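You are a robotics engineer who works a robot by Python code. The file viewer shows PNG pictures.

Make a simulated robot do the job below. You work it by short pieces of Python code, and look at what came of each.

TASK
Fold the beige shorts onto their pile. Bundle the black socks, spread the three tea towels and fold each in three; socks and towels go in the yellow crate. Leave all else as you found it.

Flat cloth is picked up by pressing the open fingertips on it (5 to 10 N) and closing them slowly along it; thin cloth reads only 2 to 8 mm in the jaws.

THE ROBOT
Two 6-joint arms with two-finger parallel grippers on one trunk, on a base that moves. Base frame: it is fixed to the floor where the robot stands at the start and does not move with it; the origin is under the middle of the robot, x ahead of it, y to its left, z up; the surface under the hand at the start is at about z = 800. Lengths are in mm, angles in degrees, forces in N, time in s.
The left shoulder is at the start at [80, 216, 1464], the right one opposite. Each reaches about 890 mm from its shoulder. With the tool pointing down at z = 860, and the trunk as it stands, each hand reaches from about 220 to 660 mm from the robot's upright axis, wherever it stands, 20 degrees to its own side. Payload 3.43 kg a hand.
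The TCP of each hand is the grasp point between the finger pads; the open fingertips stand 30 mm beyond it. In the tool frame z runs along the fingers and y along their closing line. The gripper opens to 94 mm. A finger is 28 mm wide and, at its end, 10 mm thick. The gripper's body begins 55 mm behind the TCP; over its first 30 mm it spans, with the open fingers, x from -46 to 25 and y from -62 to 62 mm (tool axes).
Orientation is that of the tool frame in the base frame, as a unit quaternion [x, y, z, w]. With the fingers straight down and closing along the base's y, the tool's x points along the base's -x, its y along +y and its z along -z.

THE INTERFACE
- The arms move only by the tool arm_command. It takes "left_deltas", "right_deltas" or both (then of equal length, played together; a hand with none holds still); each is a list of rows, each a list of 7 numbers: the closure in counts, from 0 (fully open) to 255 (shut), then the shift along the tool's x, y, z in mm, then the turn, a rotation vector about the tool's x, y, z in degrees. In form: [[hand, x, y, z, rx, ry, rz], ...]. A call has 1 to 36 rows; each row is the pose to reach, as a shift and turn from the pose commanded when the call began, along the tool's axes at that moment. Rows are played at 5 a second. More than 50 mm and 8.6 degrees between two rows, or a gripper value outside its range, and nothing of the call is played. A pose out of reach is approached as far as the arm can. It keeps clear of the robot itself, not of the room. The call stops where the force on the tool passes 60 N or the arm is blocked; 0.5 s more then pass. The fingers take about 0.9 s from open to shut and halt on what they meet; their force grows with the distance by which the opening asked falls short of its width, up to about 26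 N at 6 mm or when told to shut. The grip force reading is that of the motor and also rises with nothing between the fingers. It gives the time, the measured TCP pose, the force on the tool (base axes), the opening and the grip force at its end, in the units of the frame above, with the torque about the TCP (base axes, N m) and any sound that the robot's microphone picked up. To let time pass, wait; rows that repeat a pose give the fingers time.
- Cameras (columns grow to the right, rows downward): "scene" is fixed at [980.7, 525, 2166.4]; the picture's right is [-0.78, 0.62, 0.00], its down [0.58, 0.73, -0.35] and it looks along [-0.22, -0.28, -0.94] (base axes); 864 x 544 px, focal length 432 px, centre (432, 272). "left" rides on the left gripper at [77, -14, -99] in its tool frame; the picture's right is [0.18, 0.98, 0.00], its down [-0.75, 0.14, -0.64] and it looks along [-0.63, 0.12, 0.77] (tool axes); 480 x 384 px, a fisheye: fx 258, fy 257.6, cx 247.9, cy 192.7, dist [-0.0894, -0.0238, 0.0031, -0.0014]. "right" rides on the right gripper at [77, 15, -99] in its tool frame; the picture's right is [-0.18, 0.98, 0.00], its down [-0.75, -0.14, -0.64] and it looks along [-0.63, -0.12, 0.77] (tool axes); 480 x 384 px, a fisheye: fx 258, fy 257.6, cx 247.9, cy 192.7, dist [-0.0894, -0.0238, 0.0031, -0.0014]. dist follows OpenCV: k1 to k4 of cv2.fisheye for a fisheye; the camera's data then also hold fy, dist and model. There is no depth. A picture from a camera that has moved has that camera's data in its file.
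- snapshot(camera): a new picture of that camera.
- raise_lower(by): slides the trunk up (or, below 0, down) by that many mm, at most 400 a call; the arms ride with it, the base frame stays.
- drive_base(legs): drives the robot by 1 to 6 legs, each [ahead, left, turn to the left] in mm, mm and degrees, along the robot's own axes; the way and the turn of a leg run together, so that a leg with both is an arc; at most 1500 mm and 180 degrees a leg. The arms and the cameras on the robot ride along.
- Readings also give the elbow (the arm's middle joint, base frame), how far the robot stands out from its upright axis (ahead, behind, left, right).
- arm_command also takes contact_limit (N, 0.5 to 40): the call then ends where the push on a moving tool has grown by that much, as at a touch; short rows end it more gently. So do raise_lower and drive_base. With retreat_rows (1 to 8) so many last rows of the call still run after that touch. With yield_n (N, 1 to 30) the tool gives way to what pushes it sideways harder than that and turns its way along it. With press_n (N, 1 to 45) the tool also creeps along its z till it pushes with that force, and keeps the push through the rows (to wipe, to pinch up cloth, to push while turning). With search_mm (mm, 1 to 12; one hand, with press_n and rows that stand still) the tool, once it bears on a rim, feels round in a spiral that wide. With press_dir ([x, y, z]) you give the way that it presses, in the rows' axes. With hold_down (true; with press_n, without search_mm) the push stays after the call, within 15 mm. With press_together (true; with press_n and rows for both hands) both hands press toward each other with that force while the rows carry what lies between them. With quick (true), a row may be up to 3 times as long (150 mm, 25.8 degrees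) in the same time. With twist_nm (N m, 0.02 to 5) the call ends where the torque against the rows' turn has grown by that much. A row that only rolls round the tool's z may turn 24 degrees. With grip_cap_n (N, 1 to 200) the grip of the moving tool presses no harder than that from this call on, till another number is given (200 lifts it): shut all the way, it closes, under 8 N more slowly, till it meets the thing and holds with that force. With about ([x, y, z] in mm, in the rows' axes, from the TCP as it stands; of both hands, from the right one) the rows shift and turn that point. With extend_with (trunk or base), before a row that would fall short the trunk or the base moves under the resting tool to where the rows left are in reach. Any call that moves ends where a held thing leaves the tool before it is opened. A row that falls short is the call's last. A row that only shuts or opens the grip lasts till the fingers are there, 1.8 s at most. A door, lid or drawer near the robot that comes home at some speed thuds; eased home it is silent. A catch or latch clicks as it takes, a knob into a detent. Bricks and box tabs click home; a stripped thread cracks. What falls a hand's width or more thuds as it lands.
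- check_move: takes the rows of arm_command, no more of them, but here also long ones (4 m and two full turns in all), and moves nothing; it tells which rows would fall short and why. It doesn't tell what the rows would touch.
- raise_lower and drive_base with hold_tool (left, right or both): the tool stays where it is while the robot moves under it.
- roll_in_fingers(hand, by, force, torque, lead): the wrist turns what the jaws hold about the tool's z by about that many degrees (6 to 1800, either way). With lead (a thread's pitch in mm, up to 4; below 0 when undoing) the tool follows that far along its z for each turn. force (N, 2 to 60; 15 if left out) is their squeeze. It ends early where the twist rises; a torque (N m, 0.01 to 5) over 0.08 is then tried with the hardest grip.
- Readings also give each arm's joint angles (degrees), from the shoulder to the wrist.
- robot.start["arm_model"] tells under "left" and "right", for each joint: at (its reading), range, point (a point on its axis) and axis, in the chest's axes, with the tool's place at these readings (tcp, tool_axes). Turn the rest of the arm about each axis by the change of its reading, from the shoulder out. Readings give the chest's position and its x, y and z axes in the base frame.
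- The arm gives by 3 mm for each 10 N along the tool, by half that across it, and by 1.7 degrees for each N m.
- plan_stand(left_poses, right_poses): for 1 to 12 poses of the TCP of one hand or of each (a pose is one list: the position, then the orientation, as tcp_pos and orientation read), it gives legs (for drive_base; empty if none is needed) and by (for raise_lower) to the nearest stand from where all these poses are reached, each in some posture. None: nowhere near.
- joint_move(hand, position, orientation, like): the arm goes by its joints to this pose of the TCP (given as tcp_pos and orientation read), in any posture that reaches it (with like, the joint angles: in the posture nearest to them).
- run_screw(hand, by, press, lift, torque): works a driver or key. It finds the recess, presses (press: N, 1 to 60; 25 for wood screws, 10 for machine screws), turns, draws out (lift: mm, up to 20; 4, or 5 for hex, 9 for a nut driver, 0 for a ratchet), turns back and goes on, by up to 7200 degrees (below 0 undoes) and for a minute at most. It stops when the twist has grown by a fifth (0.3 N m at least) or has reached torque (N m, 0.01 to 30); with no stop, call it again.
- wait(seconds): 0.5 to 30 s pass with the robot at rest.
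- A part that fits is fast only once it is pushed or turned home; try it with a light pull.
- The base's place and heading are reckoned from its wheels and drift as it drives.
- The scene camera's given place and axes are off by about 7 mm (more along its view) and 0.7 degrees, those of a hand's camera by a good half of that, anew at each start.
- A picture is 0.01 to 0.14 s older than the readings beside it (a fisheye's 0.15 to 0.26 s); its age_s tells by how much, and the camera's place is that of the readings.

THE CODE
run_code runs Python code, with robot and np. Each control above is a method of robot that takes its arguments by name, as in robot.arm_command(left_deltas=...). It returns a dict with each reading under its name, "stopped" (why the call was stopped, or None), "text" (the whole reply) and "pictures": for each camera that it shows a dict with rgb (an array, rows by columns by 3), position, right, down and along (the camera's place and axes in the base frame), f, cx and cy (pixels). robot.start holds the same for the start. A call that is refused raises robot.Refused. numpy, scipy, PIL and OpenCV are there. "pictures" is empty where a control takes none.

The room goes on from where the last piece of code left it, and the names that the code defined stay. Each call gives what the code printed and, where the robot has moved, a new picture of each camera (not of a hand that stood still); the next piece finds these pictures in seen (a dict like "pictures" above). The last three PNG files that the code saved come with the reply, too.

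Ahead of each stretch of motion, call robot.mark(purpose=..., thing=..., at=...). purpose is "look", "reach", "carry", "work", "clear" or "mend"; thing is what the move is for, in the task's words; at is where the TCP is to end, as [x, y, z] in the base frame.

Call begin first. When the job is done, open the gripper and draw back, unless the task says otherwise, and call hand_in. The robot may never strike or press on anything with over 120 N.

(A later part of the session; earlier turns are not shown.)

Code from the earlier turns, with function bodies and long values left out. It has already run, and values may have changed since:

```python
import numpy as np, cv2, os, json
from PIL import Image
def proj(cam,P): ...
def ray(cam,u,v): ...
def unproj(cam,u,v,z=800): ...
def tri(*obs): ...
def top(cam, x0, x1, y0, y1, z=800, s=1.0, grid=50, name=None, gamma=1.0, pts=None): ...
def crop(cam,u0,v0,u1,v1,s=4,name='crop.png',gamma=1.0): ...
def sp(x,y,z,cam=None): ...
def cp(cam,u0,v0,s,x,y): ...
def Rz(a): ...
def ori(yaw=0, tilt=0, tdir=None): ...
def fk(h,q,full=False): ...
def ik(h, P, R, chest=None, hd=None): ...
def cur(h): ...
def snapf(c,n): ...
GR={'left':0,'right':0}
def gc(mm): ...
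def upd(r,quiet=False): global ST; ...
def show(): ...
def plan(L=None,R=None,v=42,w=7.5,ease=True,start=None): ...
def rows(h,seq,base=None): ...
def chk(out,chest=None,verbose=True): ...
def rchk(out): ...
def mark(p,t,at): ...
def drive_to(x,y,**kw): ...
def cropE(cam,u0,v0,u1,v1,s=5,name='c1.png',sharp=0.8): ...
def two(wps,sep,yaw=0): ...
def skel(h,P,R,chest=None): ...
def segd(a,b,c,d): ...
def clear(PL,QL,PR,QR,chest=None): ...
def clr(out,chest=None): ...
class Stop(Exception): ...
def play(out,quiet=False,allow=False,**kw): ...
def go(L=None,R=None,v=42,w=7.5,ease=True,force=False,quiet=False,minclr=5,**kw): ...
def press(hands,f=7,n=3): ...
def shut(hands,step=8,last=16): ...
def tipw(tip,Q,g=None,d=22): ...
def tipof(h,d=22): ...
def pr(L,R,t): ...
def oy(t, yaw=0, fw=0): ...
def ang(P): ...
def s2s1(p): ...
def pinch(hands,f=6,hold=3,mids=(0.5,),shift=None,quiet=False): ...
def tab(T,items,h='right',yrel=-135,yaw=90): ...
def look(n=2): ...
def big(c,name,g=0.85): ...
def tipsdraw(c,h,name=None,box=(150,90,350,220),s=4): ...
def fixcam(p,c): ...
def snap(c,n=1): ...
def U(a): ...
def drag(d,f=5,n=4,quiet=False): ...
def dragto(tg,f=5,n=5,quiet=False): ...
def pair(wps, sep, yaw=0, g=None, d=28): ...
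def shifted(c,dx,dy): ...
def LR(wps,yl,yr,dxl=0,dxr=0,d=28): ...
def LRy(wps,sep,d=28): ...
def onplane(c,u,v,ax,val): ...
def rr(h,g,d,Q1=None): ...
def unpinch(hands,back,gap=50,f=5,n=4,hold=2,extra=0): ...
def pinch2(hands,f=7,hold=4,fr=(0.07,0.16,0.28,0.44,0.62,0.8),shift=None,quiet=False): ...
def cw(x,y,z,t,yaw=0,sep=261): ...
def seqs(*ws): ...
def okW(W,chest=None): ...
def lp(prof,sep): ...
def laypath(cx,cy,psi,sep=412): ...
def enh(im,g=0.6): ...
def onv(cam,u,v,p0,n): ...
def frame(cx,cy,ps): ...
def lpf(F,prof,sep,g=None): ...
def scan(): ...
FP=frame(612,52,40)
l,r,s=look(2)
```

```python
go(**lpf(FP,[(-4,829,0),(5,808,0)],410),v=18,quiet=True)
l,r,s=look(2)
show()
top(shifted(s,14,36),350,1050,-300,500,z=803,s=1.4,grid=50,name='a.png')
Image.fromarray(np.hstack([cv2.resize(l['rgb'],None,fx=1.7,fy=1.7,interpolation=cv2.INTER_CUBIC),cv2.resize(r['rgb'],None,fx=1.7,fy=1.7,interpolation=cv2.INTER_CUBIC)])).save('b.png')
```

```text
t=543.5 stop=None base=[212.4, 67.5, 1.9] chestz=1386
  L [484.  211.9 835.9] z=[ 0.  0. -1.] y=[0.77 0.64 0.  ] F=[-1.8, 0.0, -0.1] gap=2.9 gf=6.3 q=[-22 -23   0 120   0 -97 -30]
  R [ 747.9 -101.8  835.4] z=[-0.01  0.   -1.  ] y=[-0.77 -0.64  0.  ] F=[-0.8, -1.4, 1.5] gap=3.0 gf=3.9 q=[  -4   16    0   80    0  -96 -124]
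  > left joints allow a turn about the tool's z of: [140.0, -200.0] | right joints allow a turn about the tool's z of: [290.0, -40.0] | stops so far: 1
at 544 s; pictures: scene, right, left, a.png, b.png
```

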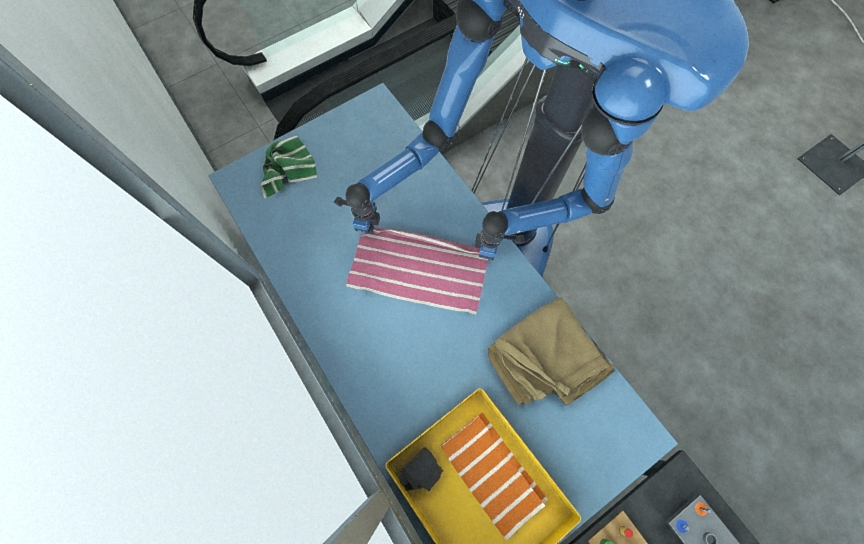

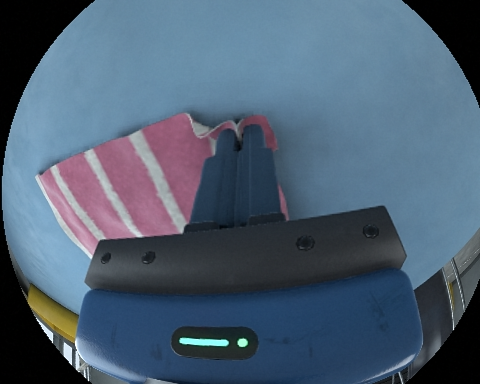

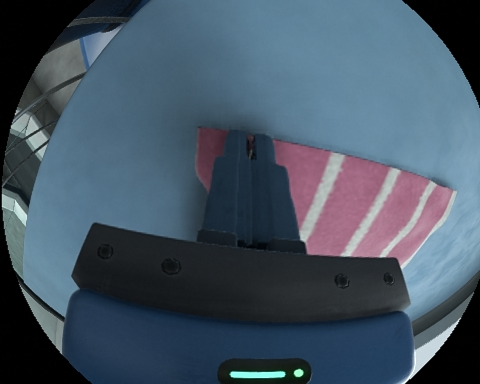

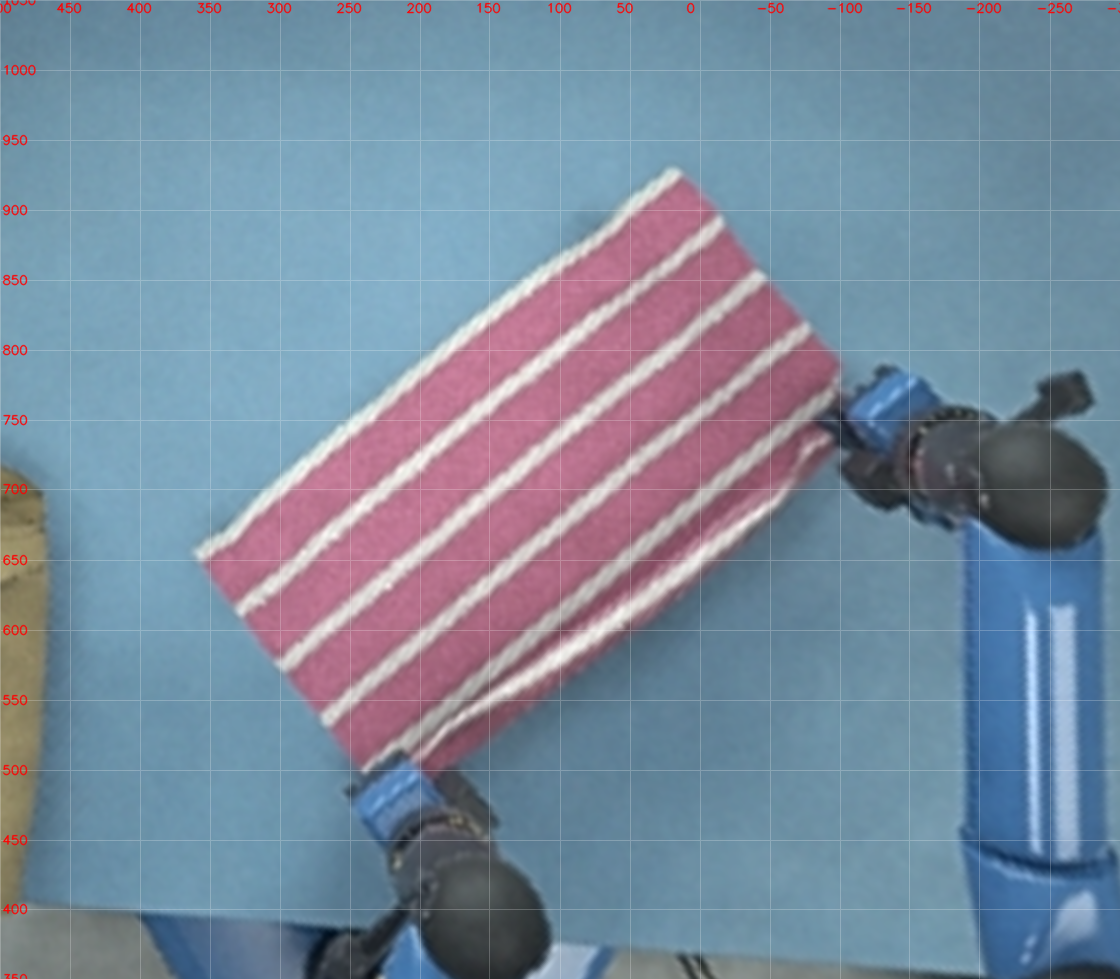

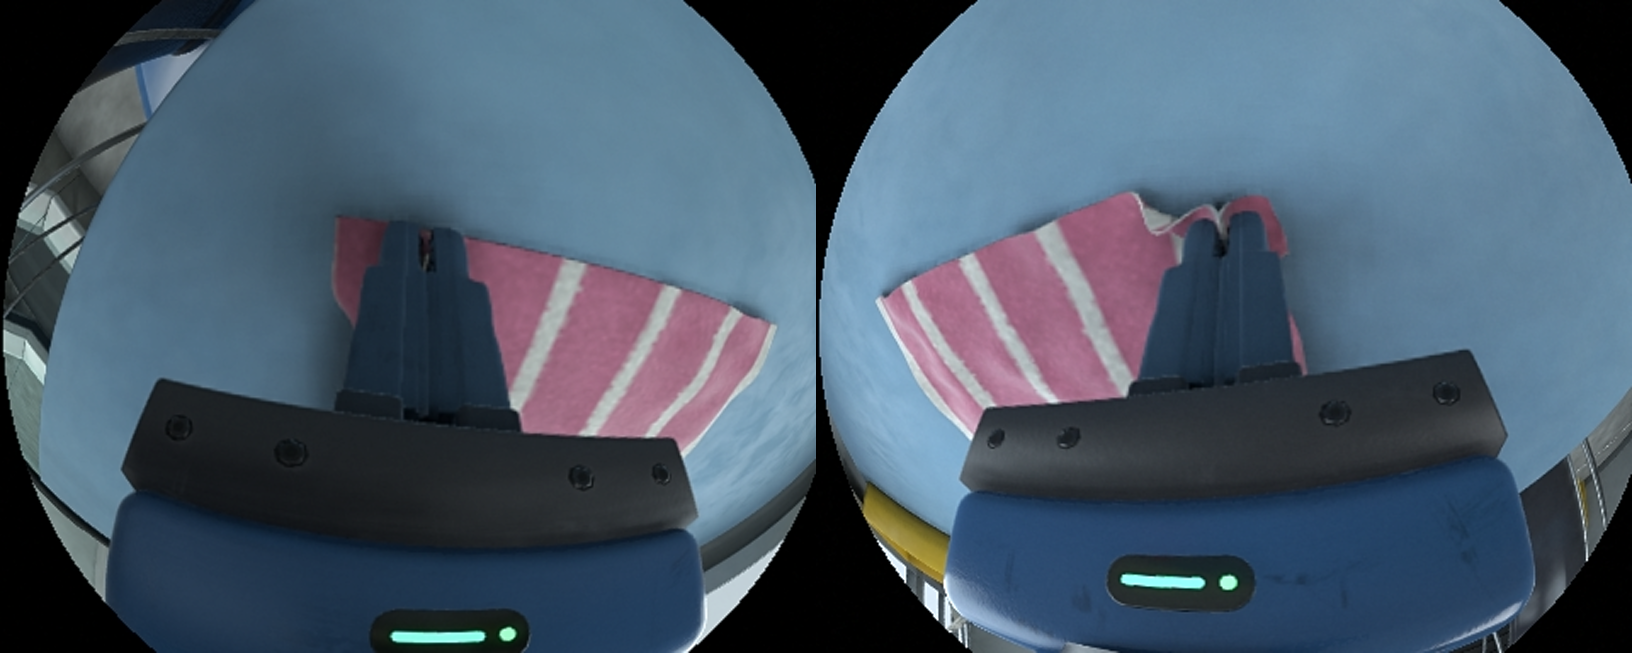

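```python
def unpinch2(F,back=48,gap=52,f=5,n=5,lean=5):
    kw={}
    for h,yw in (('left',-90),('right',90)):
        kw[h+'_deltas']=[rr(h,None,(0,0,0))]*2+[rr(h,gap*k/n,-F['d']*back*k/n,ori(F['ps']+yw,lean*min(1,k/2),F['ps'])) for k in range(1,n+1)]+[rr(h,gap,-F['d']*back,ori(F['ps']+yw,lean,F['ps']))]
    r=upd(robot.arm_command(**kw,press_n=f),True)
    for h in ('left','right'): GR[h]=gc(gap)
    return r
unpinch2(FP)
show()
mark('clear','pink tea towel',(FP['c']+[0,0,900]).tolist())
go(**lpf(FP,[(-42,835,4,56),(-20,875,3,57)],400),v=36,quiet=True)
l,r,s=look(2)
top(shifted(s,14,36),350,1050,-300,500,z=803,s=1.4,grid=50,name='a.png')
Image.fromarray(np.hstack([cv2.resize(l['rgb'],None,fx=1.7,fy=1.7,interpolation=cv2.INTER_CUBIC),cv2.resize(r['rgb'],None,fx=1.7,fy=1.7,interpolation=cv2.INTER_CUBIC)])).save('b.png')
```

```text
t=545.5 stop=None base=[212.4, 67.5, 1.9] chestz=1386
  L [448.  180.9 835.6] z=[ 0.07  0.05 -1.  ] y=[0.77 0.64 0.09] F=[-0.1, 3.0, 6.4] gap=51.7 gf=0.1 q=[-39 -27   0 122  -5 -94 -13]
  R [ 711.9 -132.8  835.6] z=[ 0.07  0.06 -1.  ] y=[-0.76 -0.64 -0.09] F=[0.5, 1.8, 5.7] gap=52.1 gf=0.0 q=[   2    7    0   91    3  -94 -129]
  > left joints allow a turn about the tool's z of: [160.0, -180.0] | right joints allow a turn about the tool's z of: [300.0, -40.0] | stops so far: 1
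at 547 s; pictures: scene, right, left, a.png, b.png
```

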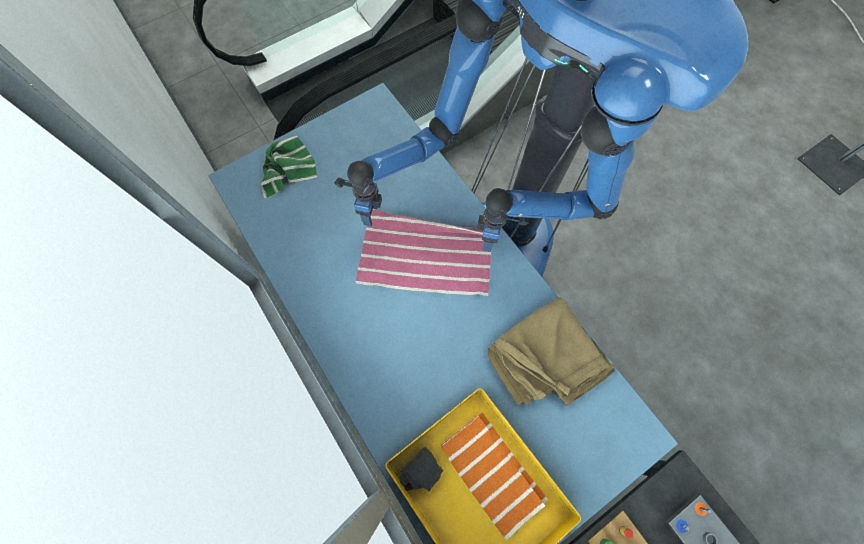

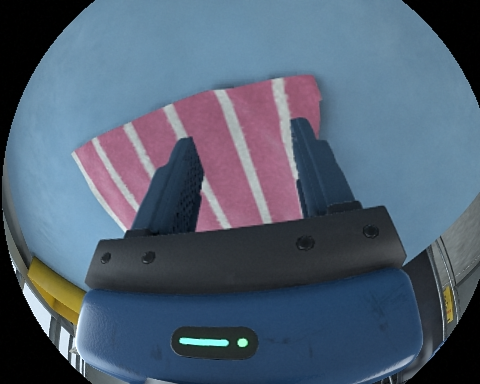

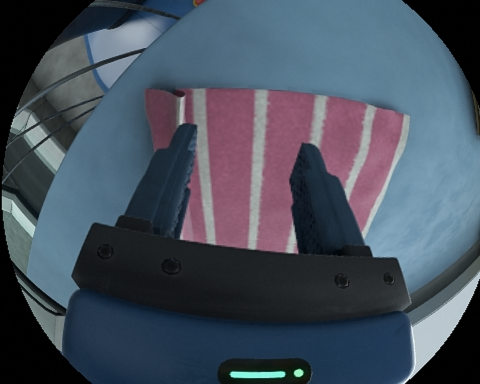

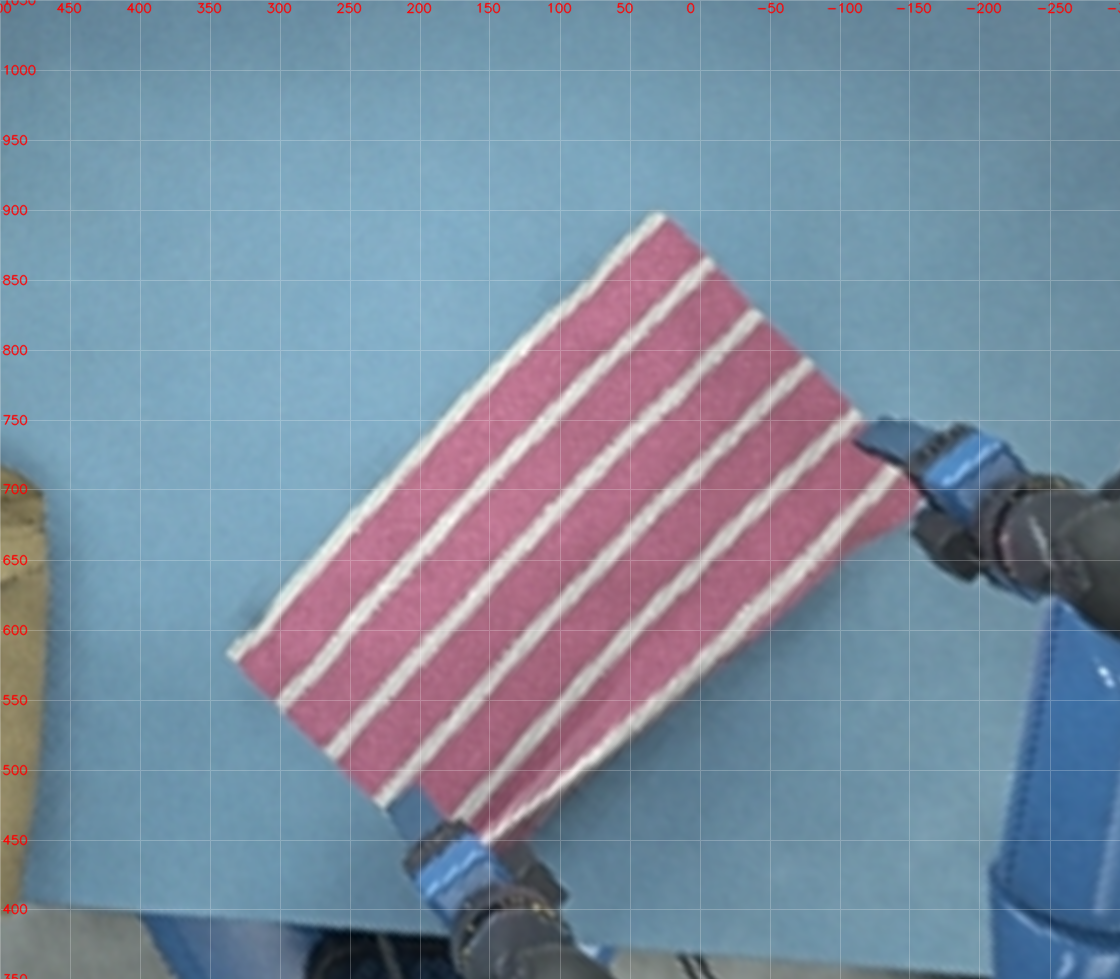

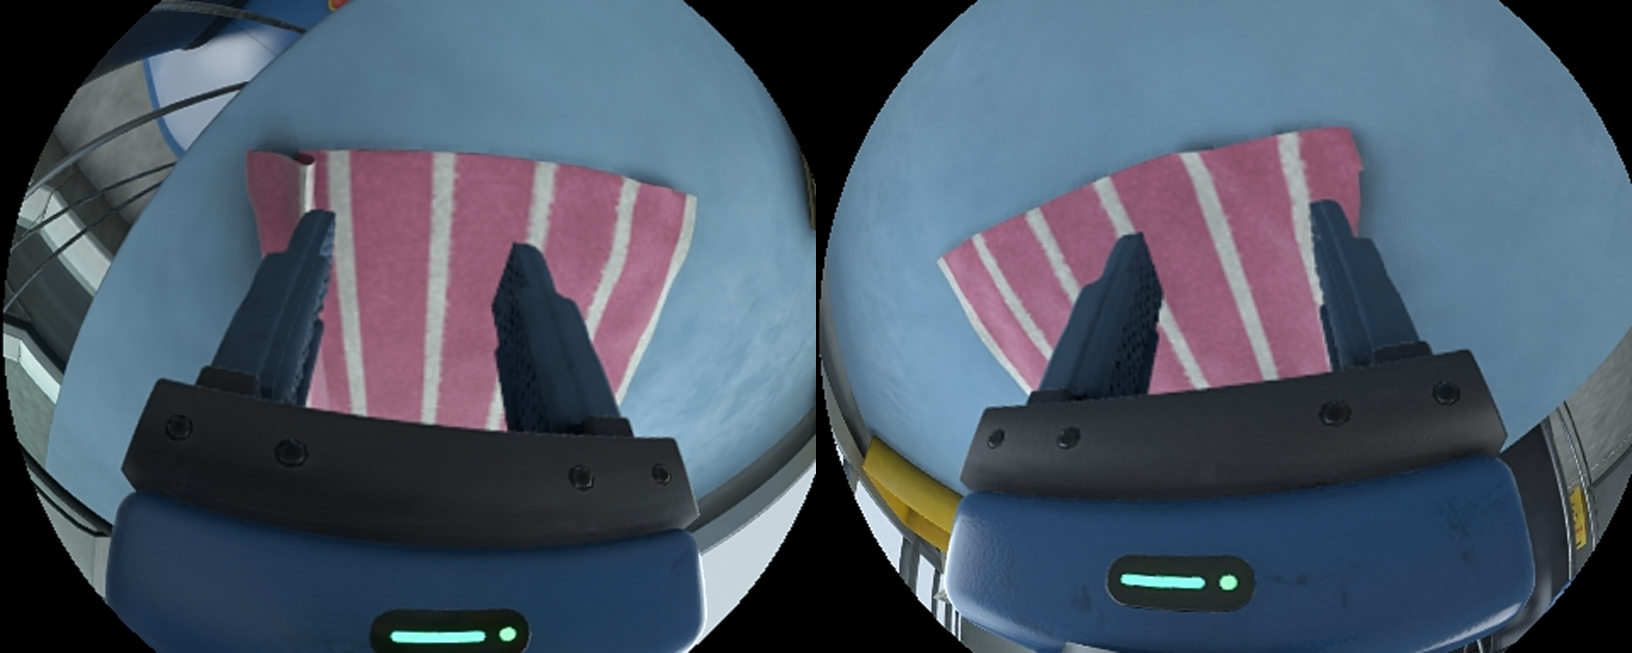

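```python
s=snap('scene',8)
top(shifted(s,14,36),380,760,-200,260,z=803,s=2.6,grid=50,name='a.png',gamma=0.8)
Image.fromarray(np.hstack([top(l,370,570,60,260,z=803,s=4,grid=20,gamma=0.7),top(r,600,800,-220,-20,z=803,s=4,grid=20,gamma=0.7)])).save('b.png')
show()
```

```text
t=546.8 stop=None base=[212.5, 67.5, 1.9] chestz=1386
  L [466.3 191.6 900.4] z=[ 0.04  0.04 -1.  ] y=[0.76 0.64 0.05] F=[-0.3, 0.2, 0.7] gap=57.0 gf=0.1 q=[ -32  -24    0  132   -3 -108  -21]
  R [ 724.  -115.1  900.5] z=[ 0.04  0.03 -1.  ] y=[-0.76 -0.65 -0.05] F=[-0.6, 0.4, 1.0] gap=56.1 gf=0.0 q=[  -2   11    0   98    2 -106 -126]
  > left joints allow a turn about the tool's z of: [150.0, -190.0] | right joints allow a turn about the tool's z of: [290.0, -40.0] | stops so far: 1
at 547 s; pictures: a.png, b.png
```

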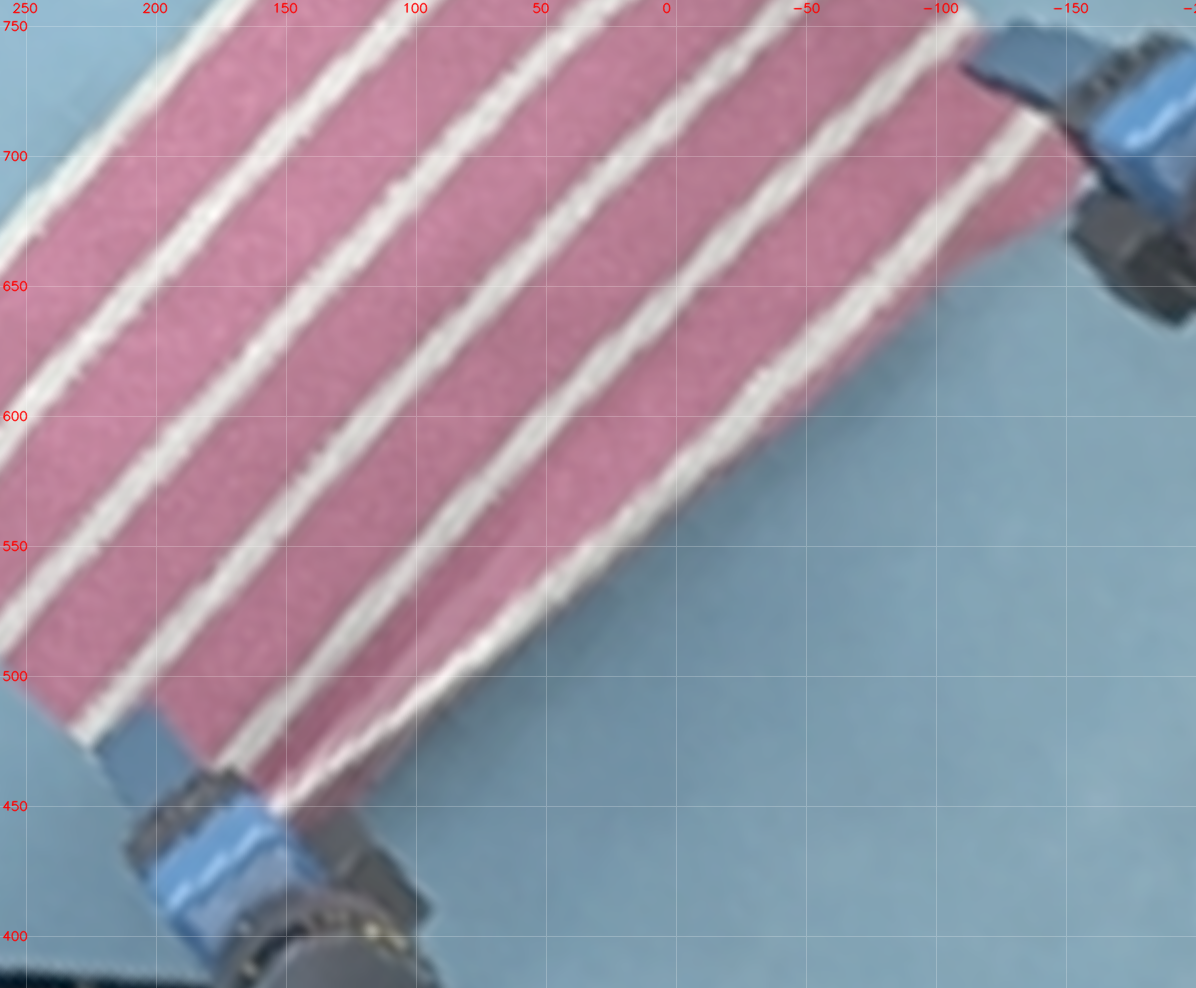

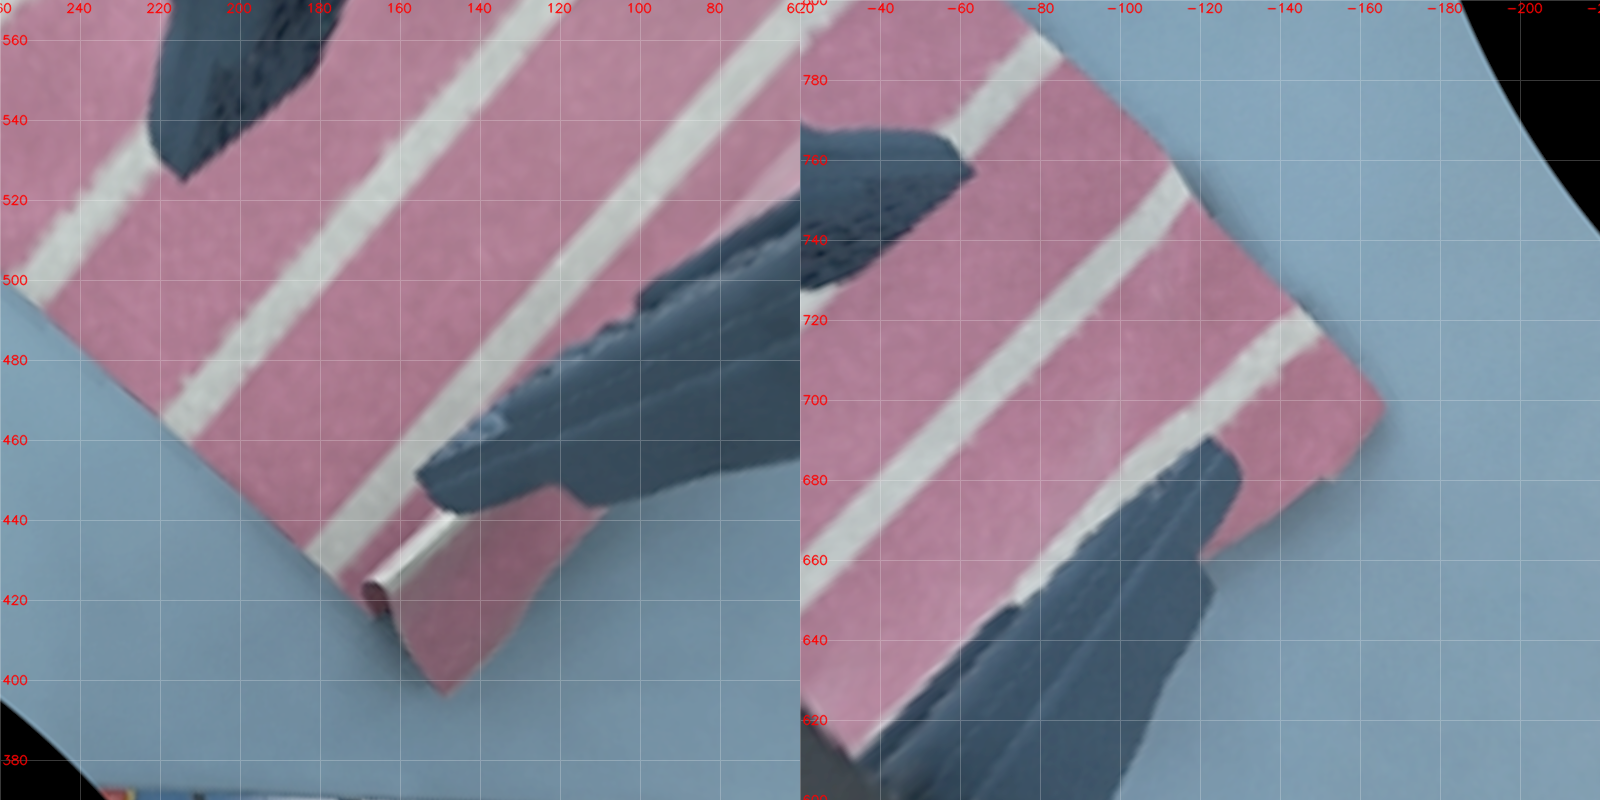

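```python
mark('reach','pink tea towel',[596,-56,895])
go(L=[(np.array([620,190,920.]),ori(-92),57),(np.array([778,122,885.]),ori(-134),57)],
   R=[(np.array([660,-105,910.]),ori(88),57),(np.array([592,-62,900.]),ori(46),57)],v=42,w=8,quiet=True)
show()
l,r,s=look(2)
Image.fromarray(np.hstack([cv2.resize(enh(l['rgb'],.8),None,fx=1.7,fy=1.7,interpolation=cv2.INTER_CUBIC),cv2.resize(enh(r['rgb'],.8),None,fx=1.7,fy=1.7,interpolation=cv2.INTER_CUBIC)])).save('b.png')
Image.fromarray(np.hstack([top(l,640,940,0,300,z=803,s=2.6,grid=20,gamma=0.8),top(r,420,720,-190,110,z=803,s=2.6,grid=20,gamma=0.7)])).save('a.png')
```

```text
ik left 4 [579. 191. 919.] {'q1': -20, 'q2': -5, 'q4': 120, 'roll': -1, 'pitch': -115, 'spin': -63, 'D': 404, 'ok': False}
  ik left 5 [606. 190. 920.] {'q1': -18, 'q2': -1, 'q4': 116, 'roll': 0, 'pitch': -115, 'spin': -72, 'D': 425, 'ok': False}
  ik left 6 [633. 189. 920.] {'q1': -17, 'q2': 3, 'q4': 111, 'roll': 0, 'pitch': -115, 'spin': -80, 'D': 446, 'ok': False}
Traceback (most recent call last):
  File "code191", line 2, in <module>
    go(L=[(np.array([620,190,920.]),ori(-92),57),(np.array([778,122,885.]),ori(-134),57)],
    ~~^^^^^^^^^^^^^^^^^^^^^^^^^^^^^^^^^^^^^^^^^^^^^^^^^^^^^^^^^^^^^^^^^^^^^^^^^^^^^^^^^^^^
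  File "code45", line 12, in go
    if not chk(out): raise Stop('ik')
                     ^^^^^^^^^^^^^^^^
Stop: ik
at 547 s; pictures: none, as the robot has not moved
```

```python
go(L=[(np.array([620,185,900.]),ori(-92,4,0),57),(np.array([778,122,882.]),ori(-134),57)],
   R=[(np.array([660,-105,900.]),ori(88,3,0),57),(np.array([592,-62,893.]),ori(46),57)],v=42,w=8,quiet=True)
show()
l,r,s=look(2)
Image.fromarray(np.hstack([cv2.resize(enh(l['rgb'],.8),None,fx=1.7,fy=1.7,interpolation=cv2.INTER_CUBIC),cv2.resize(enh(r['rgb'],.8),None,fx=1.7,fy=1.7,interpolation=cv2.INTER_CUBIC)])).save('b.png')
Image.fromarray(np.hstack([top(l,640,940,0,300,z=803,s=2.6,grid=20,gamma=0.8),top(r,420,720,-190,110,z=803,s=2.6,grid=20,gamma=0.7)])).save('a.png')
```

```text
t=549.9 stop=None base=[212.4, 67.5, 1.9] chestz=1386
  L [778.6 121.7 881.9] z=[-0.  0. -1.] y=[ 0.72 -0.69 -0.  ] F=[-1.2, 1.8, -0.2] gap=57.0 gf=0.0 q=[ -20   28    0   70    0  -98 -116]
  R [591.9 -61.7 892.6] z=[-0. -0. -1.] y=[-0.72  0.69  0.  ] F=[1.1, 0.1, -0.6] gap=56.1 gf=0.1 q=[ -14   -6    0  117    0 -110  -30]
  > left joints allow a turn about the tool's z of: [50.0, -280.0] | right joints allow a turn about the tool's z of: [200.0, -140.0] | stops so far: 1
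at 550 s; pictures: scene, right, left, b.png, a.png
```

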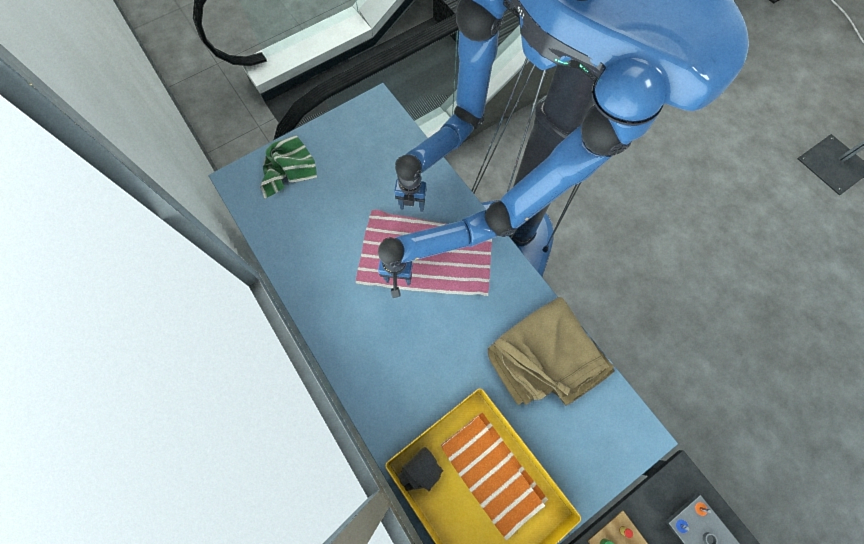

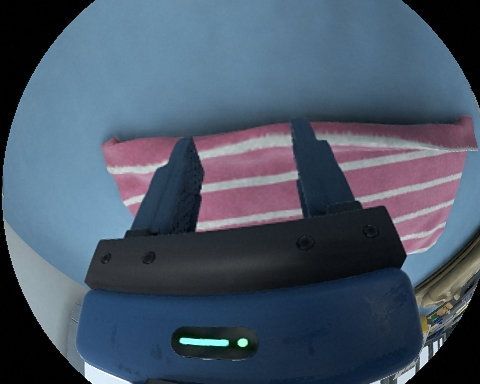

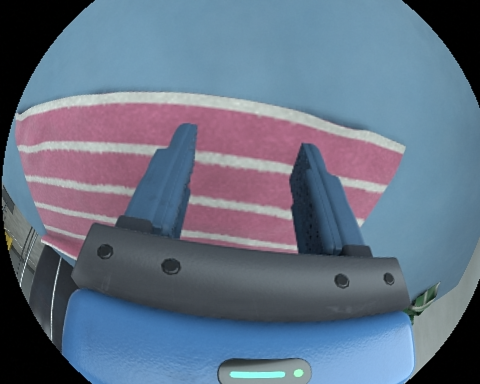

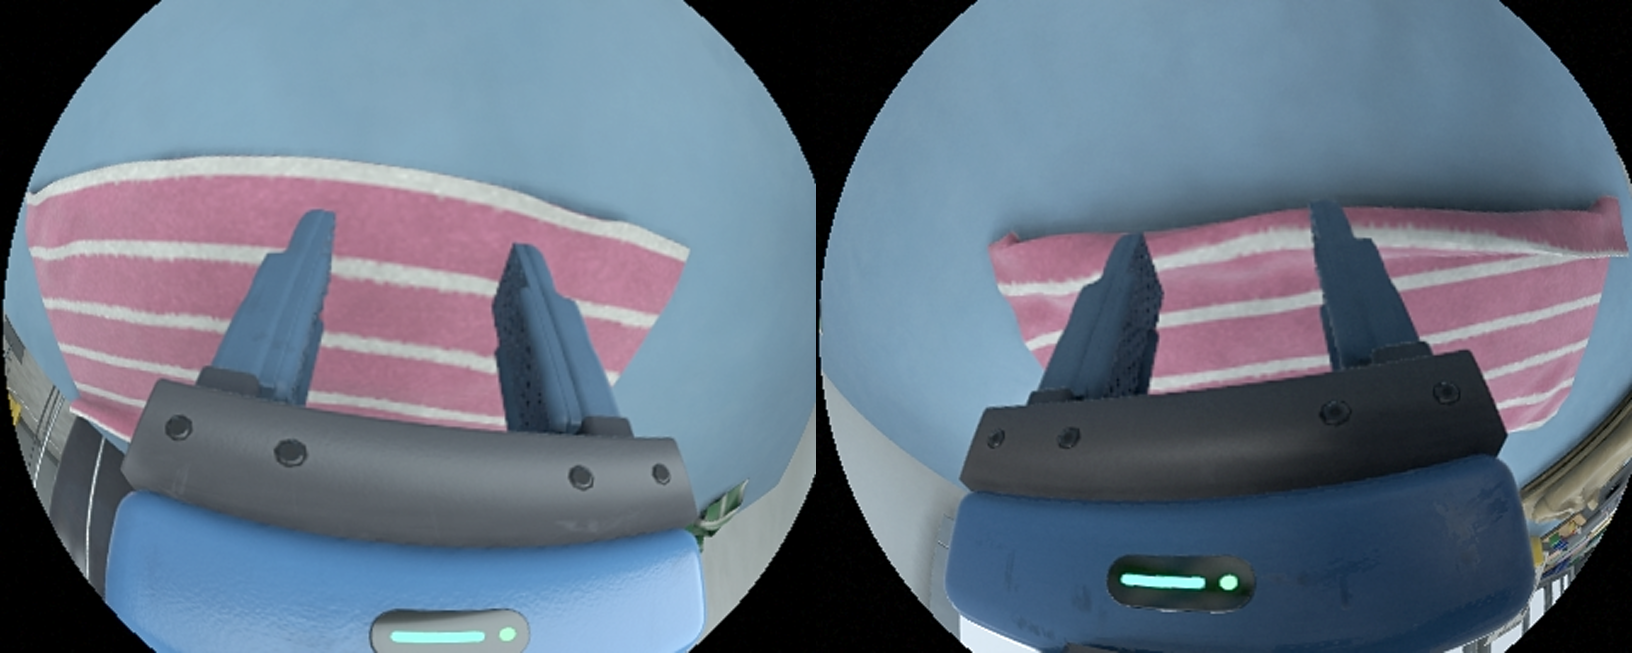

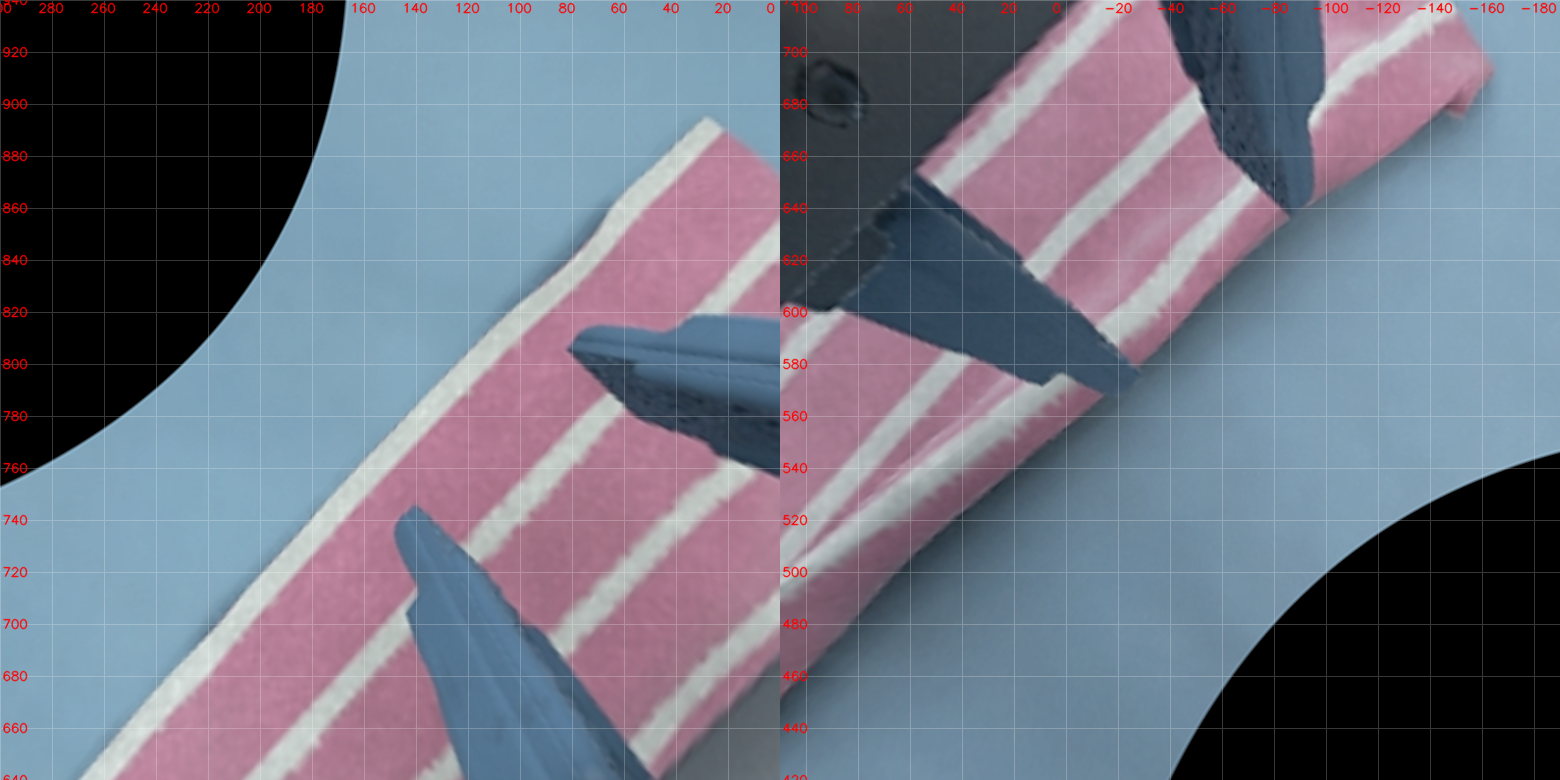

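```python
mark('mend','spread pink tea towel',[825,172,832])
go(L=[(np.array([777,121,835.]),ori(-133.5),57)],v=25,quiet=True)
press(['left'],f=5,n=2)
dragto({'left':((777+75*.688,121+75*.725),None)},f=5,n=5)
l,r,s=look(2)
Image.fromarray(np.hstack([cv2.resize(enh(l['rgb'],.8),None,fx=1.7,fy=1.7,interpolation=cv2.INTER_CUBIC),cv2.resize(enh(r['rgb'],.8),None,fx=1.7,fy=1.7,interpolation=cv2.INTER_CUBIC)])).save('b.png')
top(shifted(s,14,36),350,1050,-300,500,z=803,s=1.4,grid=50,name='a.png');
```

```text
t=553.2 stop=None base=[212.4, 67.5, 1.9] chestz=1386
  L [829.  175.2 831.6] z=[ 0.   -0.01 -1.  ] y=[ 0.73 -0.69  0.01] F=[-3.0, -0.9, 3.6] gap=57.0 gf=0.1 q=[ -13   37    0   45    0  -82 -122]
  R [591.4 -61.4 893. ] z=[-0. -0. -1.] y=[-0.72  0.69  0.  ] F=[0.6, 0.6, -0.4] gap=56.1 gf=0.1 q=[ -14   -6    0  117    0 -110  -30]
  > left joints allow a turn about the tool's z of: [50.0, -290.0] | stops so far: 1
at 553 s; pictures: scene, left, b.png, a.png
```

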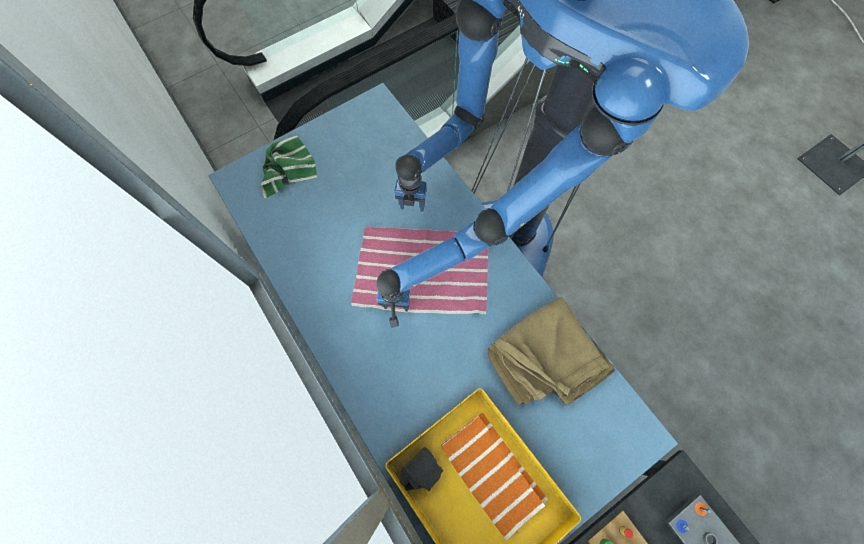

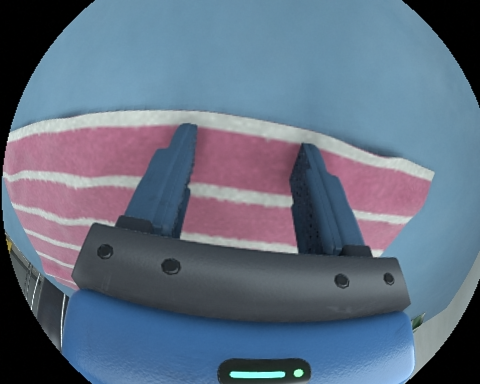

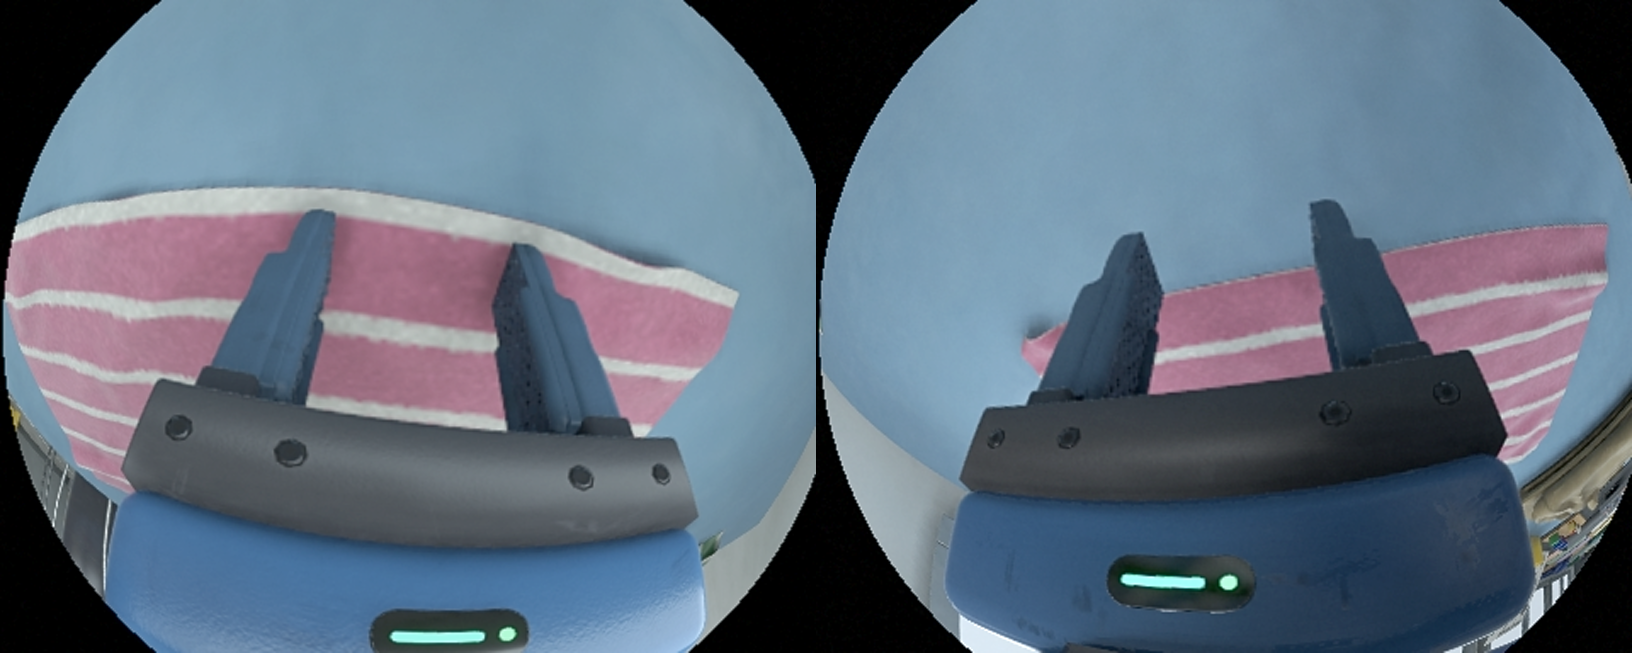

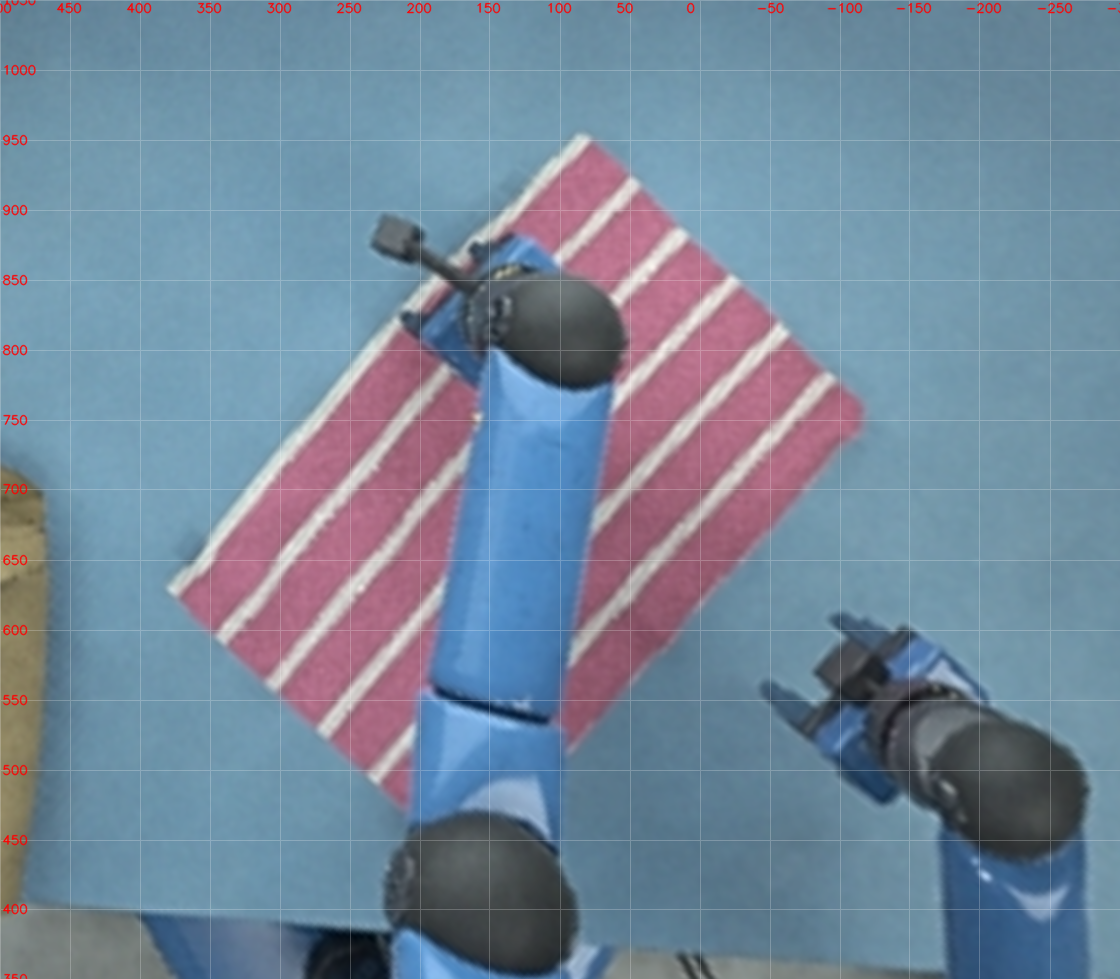

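```python
Image.fromarray(np.hstack([top(l,700,980,40,320,z=803,s=2.8,grid=20,gamma=0.8),top(r,500,780,-160,120,z=803,s=2.8,grid=20,gamma=0.7)])).save('a.png')
print('W corner',unproj(l,738/1.7,292/1.7,803))
for u,v in ((1023,350),(1030,338),(1063,324),(1168,294),(1305,267),(1385,252),(1606,224)): print('P',unproj(r,(u-816)/1.7,v/1.7,803).round())
for u,v in ((100,197),(250,186),(400,195),(550,224),(640,265)): print('W',unproj(l,u/1.7,v/1.7,803).round())
```

```text
W corner [951.45422938  87.73315602 803.        ]
P [ 759. -117.  803.]
P [ 745. -115.  803.]
P [719. -99. 803.]
P [662. -55. 803.]
P [605.  -6. 803.]
P [572.  22. 803.]
P [426. 149. 803.]
W [744. 279. 803.]
W [801. 232. 803.]
W [839. 200. 803.]
W [875. 165. 803.]
W [902. 131. 803.]
at 553 s; pictures: a.png
```

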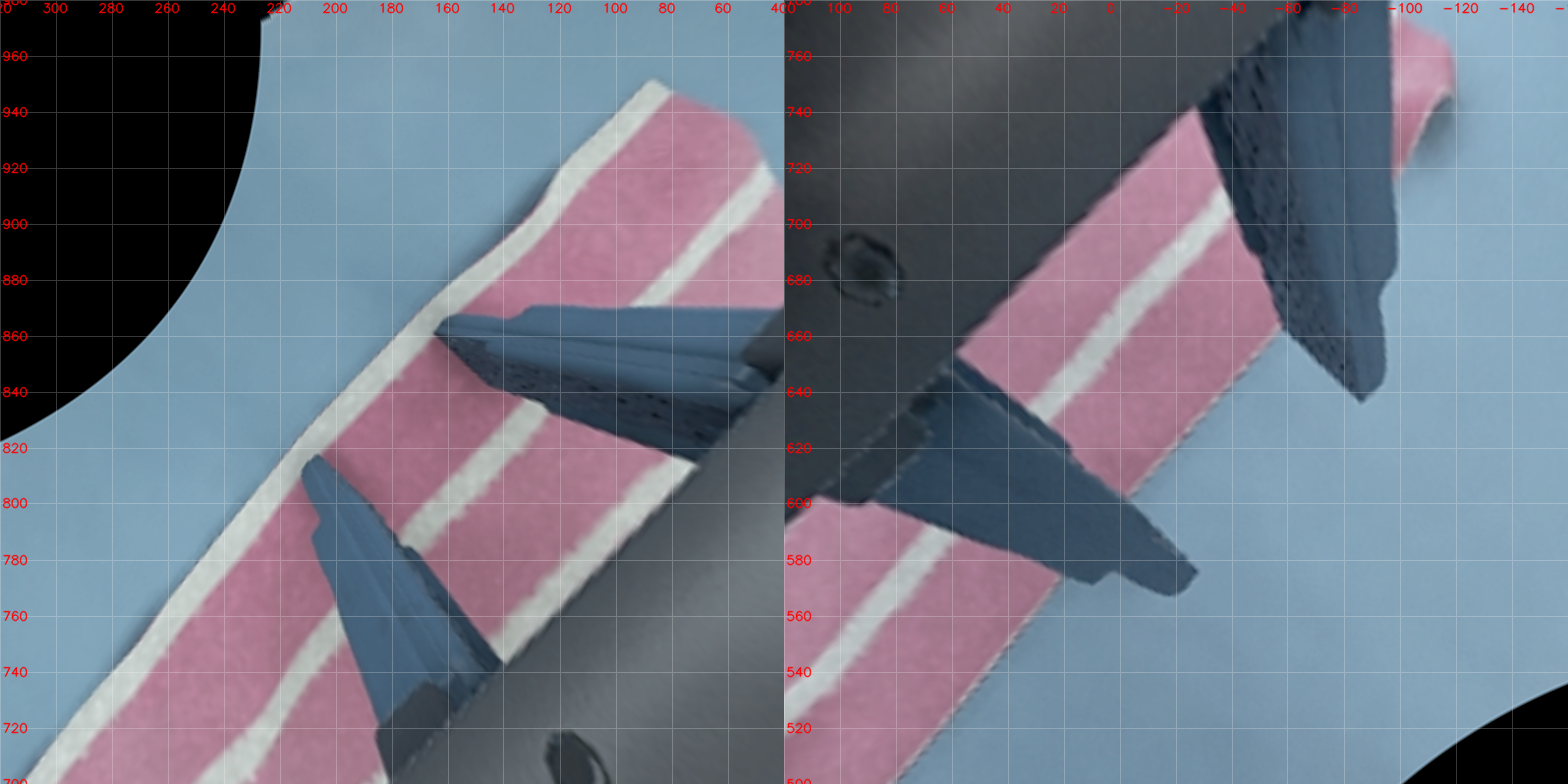

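```python
mark('reach','pink tea towel',[649,-14,834])
go(R=[(np.array([642,-22,862.]),ori(49),57),(np.array([649,-14,834.]),ori(49),57)],v=[36,22],quiet=True)
l,r,s=look(1)
show()
Image.fromarray(top(r,540,800,-150,110,z=803,s=3.4,grid=20,gamma=0.7)).save('a.png')
```

```text
t=554.6 stop=None base=[212.4, 67.5, 1.9] chestz=1386
  L [829.  175.2 831.6] z=[ 0.01 -0.   -1.  ] y=[ 0.73 -0.69  0.01] F=[-2.8, -0.5, 3.8] gap=57.0 gf=0.1 q=[ -13   37    0   45    0  -82 -122]
  R [649.4 -14.  833.8] z=[ 0.  0. -1.] y=[-0.75  0.66 -0.  ] F=[-0.3, 0.2, -0.8] gap=56.1 gf=0.0 q=[-19   3   0  96   0 -99 -28]
  > right joints allow a turn about the tool's z of: [200.0, -140.0] | stops so far: 1
at 555 s; pictures: scene, right, a.png
```

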